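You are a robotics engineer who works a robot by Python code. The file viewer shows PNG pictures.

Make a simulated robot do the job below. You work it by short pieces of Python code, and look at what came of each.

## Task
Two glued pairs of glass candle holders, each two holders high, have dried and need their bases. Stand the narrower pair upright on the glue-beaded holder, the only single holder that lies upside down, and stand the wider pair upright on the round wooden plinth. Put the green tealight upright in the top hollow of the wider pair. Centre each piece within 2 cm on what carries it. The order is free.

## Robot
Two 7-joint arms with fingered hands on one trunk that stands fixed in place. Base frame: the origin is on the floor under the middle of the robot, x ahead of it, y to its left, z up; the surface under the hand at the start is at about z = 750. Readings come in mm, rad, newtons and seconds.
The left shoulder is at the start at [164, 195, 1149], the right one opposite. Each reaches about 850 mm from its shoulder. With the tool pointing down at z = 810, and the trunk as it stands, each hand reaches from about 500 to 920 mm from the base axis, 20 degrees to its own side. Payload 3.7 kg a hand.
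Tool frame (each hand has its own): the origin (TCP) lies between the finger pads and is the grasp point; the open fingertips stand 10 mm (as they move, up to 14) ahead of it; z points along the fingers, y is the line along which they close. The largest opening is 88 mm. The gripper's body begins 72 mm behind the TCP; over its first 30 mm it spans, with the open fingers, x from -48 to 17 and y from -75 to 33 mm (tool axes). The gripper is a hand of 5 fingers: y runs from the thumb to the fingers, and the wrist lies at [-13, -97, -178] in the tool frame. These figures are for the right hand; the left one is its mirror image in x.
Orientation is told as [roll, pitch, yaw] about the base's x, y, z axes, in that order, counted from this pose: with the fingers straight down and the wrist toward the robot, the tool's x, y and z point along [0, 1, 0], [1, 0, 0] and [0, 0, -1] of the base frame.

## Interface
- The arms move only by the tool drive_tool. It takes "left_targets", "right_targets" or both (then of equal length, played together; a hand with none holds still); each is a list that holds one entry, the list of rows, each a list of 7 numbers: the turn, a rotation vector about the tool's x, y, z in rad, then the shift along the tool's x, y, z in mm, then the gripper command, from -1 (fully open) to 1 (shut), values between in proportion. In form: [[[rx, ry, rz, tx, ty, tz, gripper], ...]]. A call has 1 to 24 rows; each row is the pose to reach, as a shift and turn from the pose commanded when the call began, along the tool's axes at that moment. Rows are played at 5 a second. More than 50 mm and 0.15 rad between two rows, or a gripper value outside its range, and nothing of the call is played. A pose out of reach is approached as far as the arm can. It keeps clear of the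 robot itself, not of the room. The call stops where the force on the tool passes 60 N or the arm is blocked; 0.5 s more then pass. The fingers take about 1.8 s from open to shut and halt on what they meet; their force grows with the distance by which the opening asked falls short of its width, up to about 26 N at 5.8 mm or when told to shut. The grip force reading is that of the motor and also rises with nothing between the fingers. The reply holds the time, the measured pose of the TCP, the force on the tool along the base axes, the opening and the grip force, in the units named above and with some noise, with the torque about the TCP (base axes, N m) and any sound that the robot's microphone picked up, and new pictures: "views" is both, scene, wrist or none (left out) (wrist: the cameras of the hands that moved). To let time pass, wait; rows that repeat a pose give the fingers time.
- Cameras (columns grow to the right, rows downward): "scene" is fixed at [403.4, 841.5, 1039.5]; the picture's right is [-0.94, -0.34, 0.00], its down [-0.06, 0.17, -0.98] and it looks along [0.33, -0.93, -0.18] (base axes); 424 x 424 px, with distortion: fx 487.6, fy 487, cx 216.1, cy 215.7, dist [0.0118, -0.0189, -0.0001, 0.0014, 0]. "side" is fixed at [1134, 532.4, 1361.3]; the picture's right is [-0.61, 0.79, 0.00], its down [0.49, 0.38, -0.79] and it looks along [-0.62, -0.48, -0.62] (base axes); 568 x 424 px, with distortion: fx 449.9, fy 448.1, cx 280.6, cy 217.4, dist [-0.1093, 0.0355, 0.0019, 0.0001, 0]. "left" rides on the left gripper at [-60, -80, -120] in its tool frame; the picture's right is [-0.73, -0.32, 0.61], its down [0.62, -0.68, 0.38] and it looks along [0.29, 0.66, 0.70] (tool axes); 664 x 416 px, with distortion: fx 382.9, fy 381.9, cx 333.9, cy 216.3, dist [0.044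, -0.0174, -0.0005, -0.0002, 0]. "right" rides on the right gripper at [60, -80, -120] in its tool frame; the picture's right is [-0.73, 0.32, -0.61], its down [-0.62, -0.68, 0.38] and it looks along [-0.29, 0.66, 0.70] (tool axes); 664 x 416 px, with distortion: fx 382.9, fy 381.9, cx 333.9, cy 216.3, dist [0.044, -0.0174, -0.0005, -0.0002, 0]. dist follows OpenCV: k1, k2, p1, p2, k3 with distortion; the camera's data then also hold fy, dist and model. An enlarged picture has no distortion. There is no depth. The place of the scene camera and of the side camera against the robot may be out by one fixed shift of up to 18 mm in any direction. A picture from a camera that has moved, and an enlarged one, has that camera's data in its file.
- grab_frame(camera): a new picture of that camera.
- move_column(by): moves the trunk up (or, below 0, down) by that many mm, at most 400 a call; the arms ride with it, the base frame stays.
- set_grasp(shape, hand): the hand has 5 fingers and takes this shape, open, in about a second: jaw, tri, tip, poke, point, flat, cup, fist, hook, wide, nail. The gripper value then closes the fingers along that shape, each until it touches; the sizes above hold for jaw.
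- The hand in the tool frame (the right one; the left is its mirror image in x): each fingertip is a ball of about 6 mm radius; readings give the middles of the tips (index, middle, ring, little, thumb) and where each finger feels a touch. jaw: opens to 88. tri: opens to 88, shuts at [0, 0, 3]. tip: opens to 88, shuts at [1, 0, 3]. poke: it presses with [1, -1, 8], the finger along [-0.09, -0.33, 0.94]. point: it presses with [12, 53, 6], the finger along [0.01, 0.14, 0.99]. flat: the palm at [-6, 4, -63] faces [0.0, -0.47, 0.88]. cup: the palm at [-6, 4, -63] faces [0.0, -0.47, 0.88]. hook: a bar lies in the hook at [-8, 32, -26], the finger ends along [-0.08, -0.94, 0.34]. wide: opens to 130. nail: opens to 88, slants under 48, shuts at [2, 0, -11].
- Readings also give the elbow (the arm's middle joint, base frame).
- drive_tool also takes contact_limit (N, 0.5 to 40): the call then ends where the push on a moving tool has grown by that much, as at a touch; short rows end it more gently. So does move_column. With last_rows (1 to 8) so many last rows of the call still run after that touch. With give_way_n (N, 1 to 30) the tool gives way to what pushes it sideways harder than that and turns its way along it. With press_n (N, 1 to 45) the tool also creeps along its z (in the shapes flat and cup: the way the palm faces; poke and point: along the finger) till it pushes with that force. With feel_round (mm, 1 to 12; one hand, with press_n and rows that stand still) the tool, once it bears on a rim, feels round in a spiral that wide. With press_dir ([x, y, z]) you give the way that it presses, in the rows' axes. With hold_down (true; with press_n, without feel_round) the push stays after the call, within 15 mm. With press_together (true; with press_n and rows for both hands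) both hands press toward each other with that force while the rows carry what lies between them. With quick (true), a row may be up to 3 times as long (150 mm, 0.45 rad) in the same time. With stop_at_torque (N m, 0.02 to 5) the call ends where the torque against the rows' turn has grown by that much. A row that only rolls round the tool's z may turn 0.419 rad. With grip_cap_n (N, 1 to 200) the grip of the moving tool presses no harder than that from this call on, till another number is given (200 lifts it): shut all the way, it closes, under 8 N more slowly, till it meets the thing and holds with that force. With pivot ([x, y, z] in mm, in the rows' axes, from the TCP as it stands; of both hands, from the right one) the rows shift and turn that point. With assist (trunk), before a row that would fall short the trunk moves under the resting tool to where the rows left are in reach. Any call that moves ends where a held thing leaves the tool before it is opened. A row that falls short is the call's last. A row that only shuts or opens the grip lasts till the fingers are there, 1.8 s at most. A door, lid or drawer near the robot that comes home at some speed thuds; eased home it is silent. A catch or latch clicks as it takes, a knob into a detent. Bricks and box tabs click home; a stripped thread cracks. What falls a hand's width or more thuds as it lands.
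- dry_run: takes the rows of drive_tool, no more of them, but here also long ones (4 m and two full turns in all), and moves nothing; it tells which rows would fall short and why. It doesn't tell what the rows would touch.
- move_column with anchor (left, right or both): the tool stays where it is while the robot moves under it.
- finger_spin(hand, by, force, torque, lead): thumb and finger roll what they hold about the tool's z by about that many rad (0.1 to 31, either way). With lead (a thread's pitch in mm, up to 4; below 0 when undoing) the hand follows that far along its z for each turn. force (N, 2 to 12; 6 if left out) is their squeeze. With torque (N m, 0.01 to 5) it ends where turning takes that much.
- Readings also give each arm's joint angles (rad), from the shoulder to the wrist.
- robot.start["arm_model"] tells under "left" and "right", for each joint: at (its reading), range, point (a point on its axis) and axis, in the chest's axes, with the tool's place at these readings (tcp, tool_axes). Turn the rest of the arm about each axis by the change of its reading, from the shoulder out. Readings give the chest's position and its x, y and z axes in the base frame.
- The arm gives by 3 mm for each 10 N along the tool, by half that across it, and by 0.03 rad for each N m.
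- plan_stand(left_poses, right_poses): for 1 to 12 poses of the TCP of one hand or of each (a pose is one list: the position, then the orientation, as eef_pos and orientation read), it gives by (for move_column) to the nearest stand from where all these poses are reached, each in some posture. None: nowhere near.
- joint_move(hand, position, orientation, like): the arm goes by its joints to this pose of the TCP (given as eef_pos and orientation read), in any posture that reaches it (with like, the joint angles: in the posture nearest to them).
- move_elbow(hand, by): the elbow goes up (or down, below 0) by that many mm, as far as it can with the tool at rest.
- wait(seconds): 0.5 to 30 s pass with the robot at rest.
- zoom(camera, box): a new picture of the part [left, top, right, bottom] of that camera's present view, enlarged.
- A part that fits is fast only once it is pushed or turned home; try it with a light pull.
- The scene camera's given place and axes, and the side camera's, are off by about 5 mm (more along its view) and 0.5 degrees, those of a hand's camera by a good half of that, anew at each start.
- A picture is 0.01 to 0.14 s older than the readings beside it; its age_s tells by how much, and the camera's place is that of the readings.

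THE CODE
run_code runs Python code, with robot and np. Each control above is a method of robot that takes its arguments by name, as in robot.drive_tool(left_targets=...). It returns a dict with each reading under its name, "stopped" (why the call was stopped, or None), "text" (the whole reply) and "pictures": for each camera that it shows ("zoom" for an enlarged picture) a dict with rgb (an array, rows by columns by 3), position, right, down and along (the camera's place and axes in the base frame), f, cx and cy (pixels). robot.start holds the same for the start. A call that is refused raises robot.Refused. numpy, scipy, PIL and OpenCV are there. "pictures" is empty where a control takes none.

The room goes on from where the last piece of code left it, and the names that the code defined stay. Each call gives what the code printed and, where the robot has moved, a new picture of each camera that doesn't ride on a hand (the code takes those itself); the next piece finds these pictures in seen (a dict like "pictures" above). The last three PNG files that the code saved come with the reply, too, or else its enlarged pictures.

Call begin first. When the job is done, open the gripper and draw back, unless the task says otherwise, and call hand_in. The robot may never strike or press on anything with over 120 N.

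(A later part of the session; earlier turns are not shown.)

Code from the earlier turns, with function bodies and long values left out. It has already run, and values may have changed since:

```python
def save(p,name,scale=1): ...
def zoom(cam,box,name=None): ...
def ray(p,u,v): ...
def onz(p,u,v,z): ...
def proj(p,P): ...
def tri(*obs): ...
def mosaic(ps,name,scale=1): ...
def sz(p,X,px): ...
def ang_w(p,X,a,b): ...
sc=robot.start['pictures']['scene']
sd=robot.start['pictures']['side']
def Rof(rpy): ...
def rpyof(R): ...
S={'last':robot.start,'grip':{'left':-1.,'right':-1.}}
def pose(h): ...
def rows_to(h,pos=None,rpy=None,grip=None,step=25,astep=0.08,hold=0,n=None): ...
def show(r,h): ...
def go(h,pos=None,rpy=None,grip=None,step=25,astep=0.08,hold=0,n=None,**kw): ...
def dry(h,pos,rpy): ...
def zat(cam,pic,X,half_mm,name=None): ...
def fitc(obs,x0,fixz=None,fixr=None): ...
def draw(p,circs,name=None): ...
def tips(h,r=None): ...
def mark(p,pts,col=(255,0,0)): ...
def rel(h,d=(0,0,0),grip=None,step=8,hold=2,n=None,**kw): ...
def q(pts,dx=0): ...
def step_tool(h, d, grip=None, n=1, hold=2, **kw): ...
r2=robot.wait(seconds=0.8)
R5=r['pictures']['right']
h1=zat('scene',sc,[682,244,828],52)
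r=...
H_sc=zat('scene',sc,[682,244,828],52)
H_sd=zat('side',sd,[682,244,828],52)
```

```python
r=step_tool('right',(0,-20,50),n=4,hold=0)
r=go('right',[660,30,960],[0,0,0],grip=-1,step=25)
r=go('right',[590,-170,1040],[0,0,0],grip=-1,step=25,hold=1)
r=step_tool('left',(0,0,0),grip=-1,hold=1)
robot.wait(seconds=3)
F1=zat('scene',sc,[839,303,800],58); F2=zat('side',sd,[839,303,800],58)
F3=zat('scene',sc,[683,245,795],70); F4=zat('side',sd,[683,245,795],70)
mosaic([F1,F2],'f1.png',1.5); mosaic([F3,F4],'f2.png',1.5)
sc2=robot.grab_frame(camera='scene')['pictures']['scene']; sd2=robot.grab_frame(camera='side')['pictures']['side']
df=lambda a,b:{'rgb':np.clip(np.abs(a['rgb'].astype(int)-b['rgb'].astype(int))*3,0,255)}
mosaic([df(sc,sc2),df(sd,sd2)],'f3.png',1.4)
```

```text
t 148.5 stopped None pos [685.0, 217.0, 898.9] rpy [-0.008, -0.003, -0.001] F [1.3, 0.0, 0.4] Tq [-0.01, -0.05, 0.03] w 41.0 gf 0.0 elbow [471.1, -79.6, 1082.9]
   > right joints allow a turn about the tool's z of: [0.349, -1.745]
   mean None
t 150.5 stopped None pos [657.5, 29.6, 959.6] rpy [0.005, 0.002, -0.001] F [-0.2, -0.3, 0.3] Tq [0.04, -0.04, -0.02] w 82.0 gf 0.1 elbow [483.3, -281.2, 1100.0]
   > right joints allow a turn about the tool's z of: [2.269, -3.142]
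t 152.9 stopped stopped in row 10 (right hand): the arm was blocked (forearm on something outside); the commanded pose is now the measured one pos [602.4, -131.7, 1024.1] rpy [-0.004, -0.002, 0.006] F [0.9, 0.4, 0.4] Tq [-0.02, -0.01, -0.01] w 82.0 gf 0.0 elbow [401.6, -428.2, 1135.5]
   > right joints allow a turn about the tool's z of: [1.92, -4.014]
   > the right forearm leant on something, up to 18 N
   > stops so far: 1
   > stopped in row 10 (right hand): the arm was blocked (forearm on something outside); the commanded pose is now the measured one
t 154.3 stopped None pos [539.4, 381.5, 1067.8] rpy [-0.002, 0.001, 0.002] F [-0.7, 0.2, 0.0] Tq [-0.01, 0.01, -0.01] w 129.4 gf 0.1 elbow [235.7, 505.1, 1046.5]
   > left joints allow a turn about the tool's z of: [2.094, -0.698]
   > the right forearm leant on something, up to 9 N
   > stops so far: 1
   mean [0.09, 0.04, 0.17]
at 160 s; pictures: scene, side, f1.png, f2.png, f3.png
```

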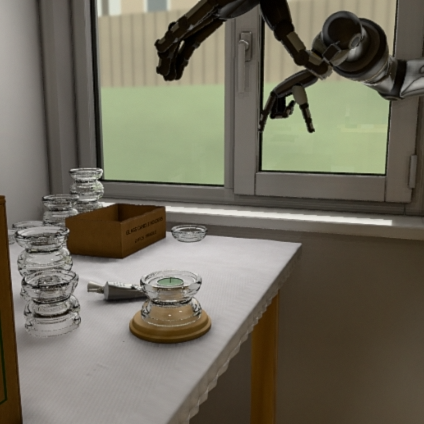

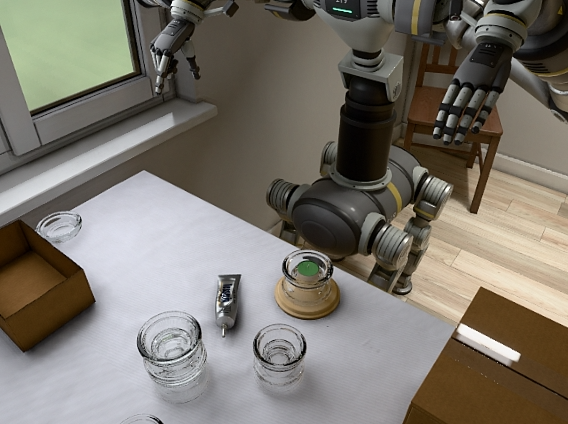

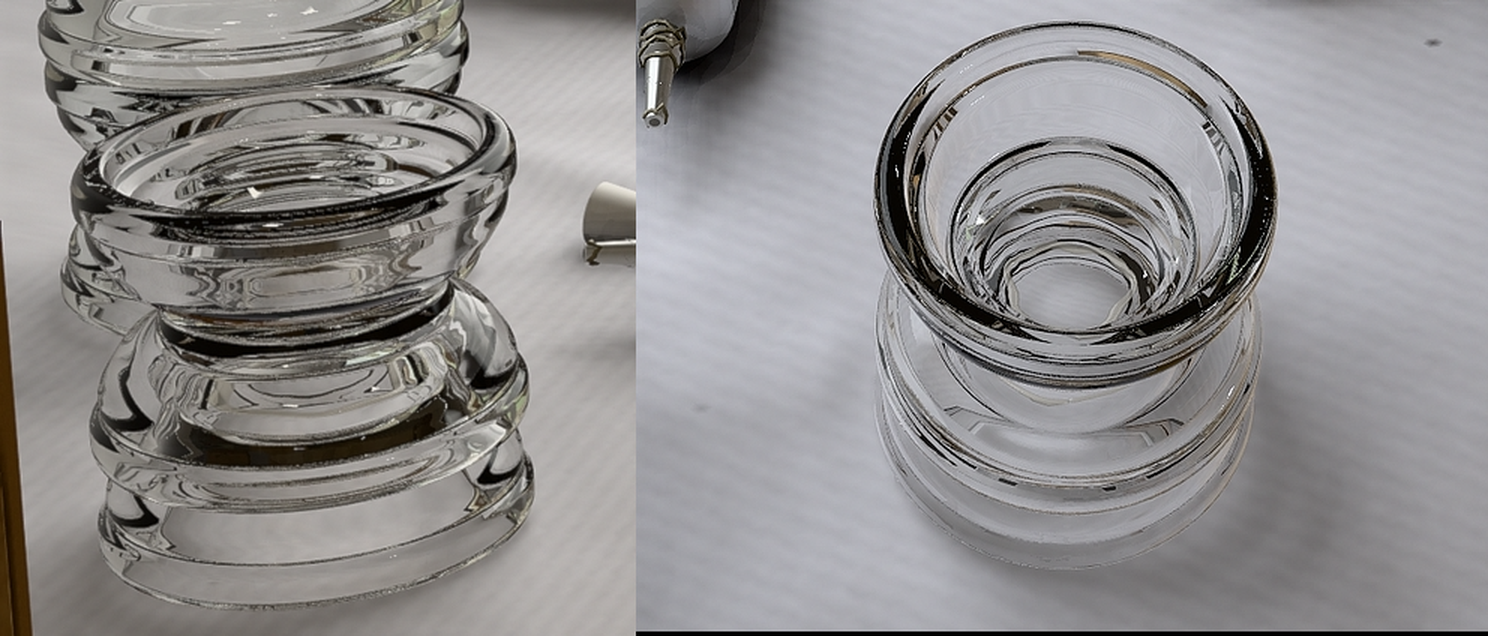

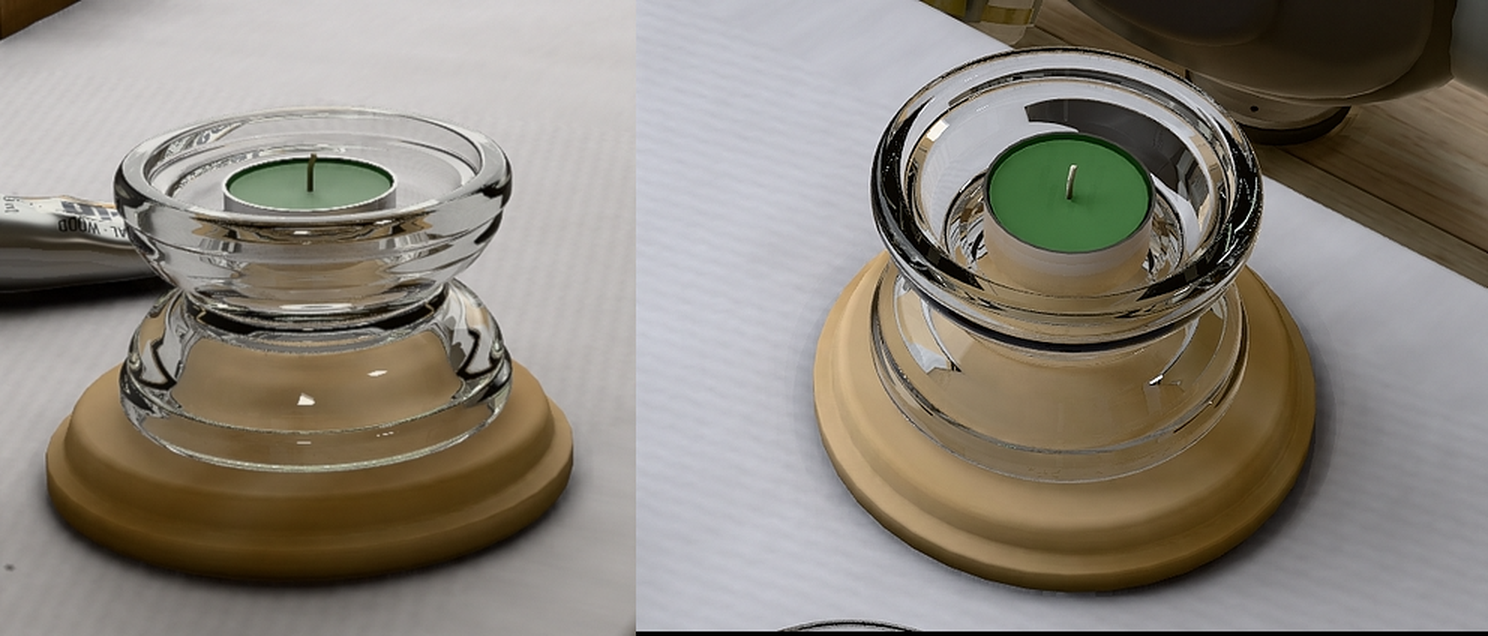

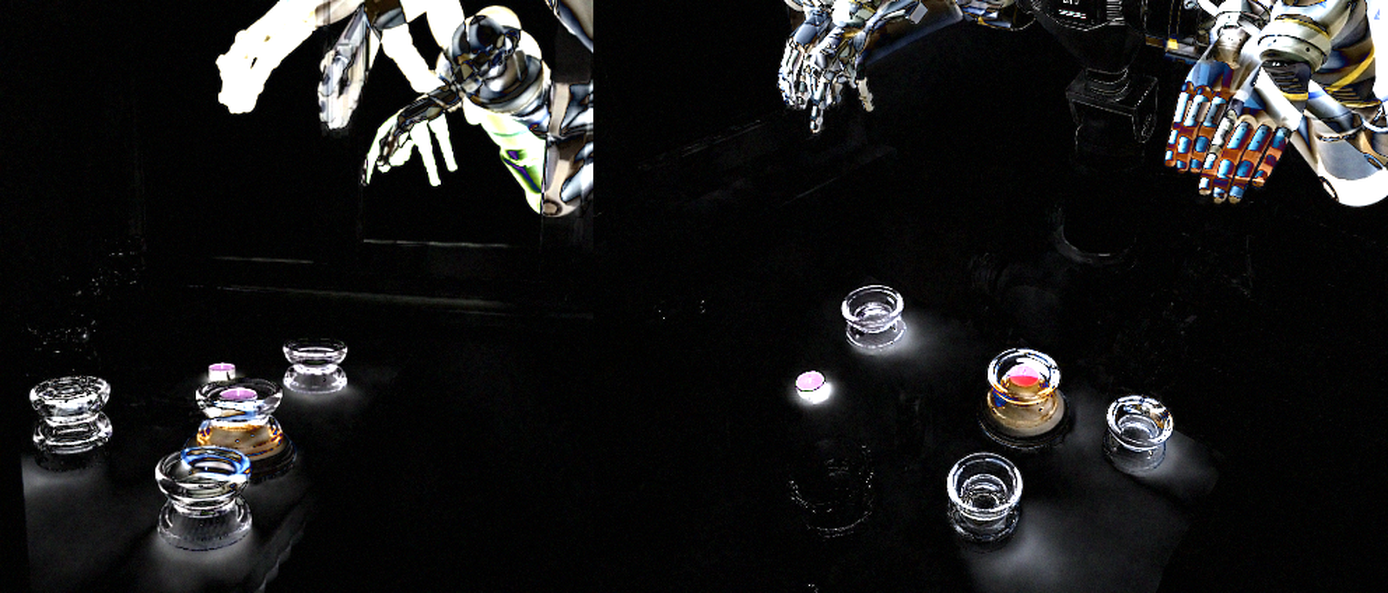

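```python
r=go('right',[630,-55,995],[0,0,0],grip=-1,step=12,hold=2)
r=robot.wait(seconds=2); S['last']=r; show(r,'right')
s=1.5
At,_=tri((F1,294/s,165/s),(F2,1076/s-424,185/s)); Ab,_=tri((F1,309/s,412/s),(F2,1068/s-424,345/s)); Gb,_=tri((F1,317/s,515/s),(F2,1066/s-424,405/s))
Bt,_=tri((F3,313/s,172/s),(F4,1067/s-424,185/s)); Bb,_=tri((F3,315/s,395/s),(F4,1060/s-424,338/s)); Pb,_=tri((F3,310/s,470/s),(F4,1064/s-424,400/s)); Tt,_=tri((F3,310/s,183/s),(F4,1069/s-424,191/s))
for n,v in dict(At=At,Ab=Ab,Gb=Gb,Bt=Bt,Bb=Bb,Pb=Pb,Tt=Tt).items(): print(n,np.round(v,1))
sc2=robot.grab_frame(camera='scene')['pictures']['scene']; sd2=robot.grab_frame(camera='side')['pictures']['side']
mosaic([df(sc,sc2),df(sd,sd2)],'f4.png',1.4)
w=zoom('scene',[220,0,424,260],'w.png')
```

```text
t 163.6 stopped None pos [630.2, -55.5, 994.9] rpy [0.004, 0.002, -0.002] F [0.4, 0.3, 0.5] Tq [0.02, 0.02, 0.01] w 82.0 gf 0.0 elbow [451.9, -362.2, 1123.6]
   > right joints allow a turn about the tool's z of: [1.92, -3.84]
   > the right forearm leant on something, up to 8 N
   > stops so far: 1
t 165.7 stopped None pos [630.1, -55.6, 994.9] rpy [0.004, 0.002, -0.002] F [0.4, 0.1, -0.6] Tq [0.01, 0.02, -0.03] w 82.0 gf 0.1 elbow [454.5, -362.8, 1120.6]
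   > stops so far: 1
At [837.  304.7 833.7]
Ab [838.8 303.9 785.7]
Gb [839.1 303.5 765.4]
Bt [682.3 244.  830.7]
Bb [681.7 244.3 780.3]
Pb [682.7 246.7 763. ]
Tt [682.4 244.7 828.8]
at 167 s; pictures: scene, side, f4.png, w.png
```

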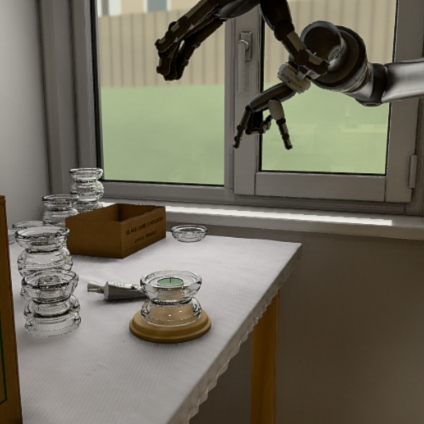

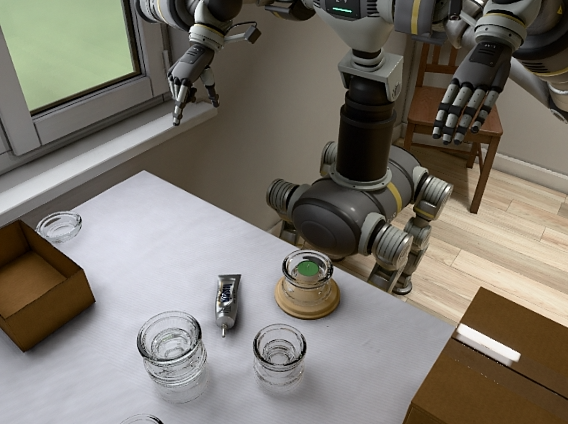

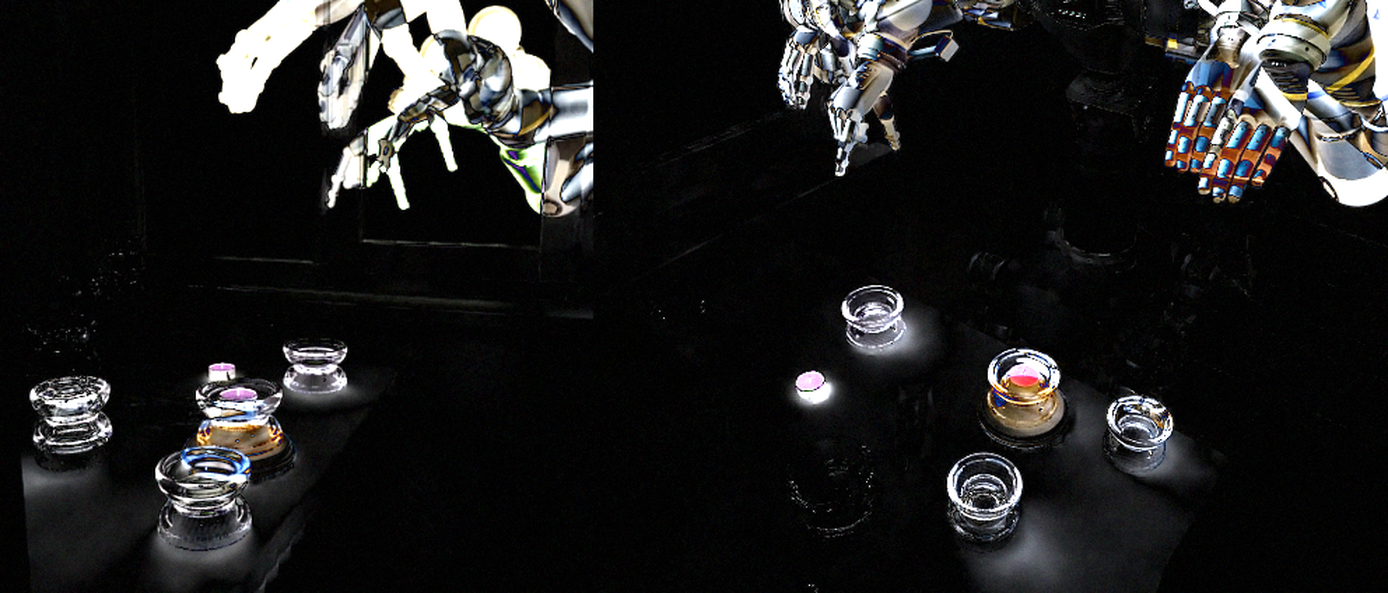

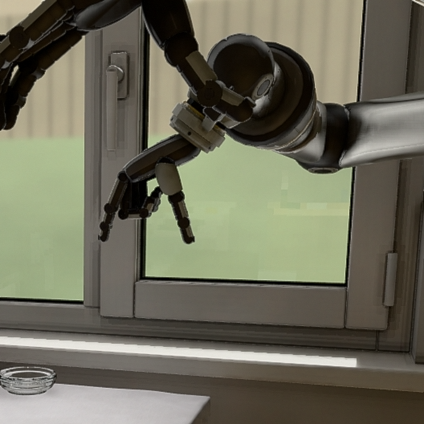

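Request:
hand_in()

```text
Handed in.
```

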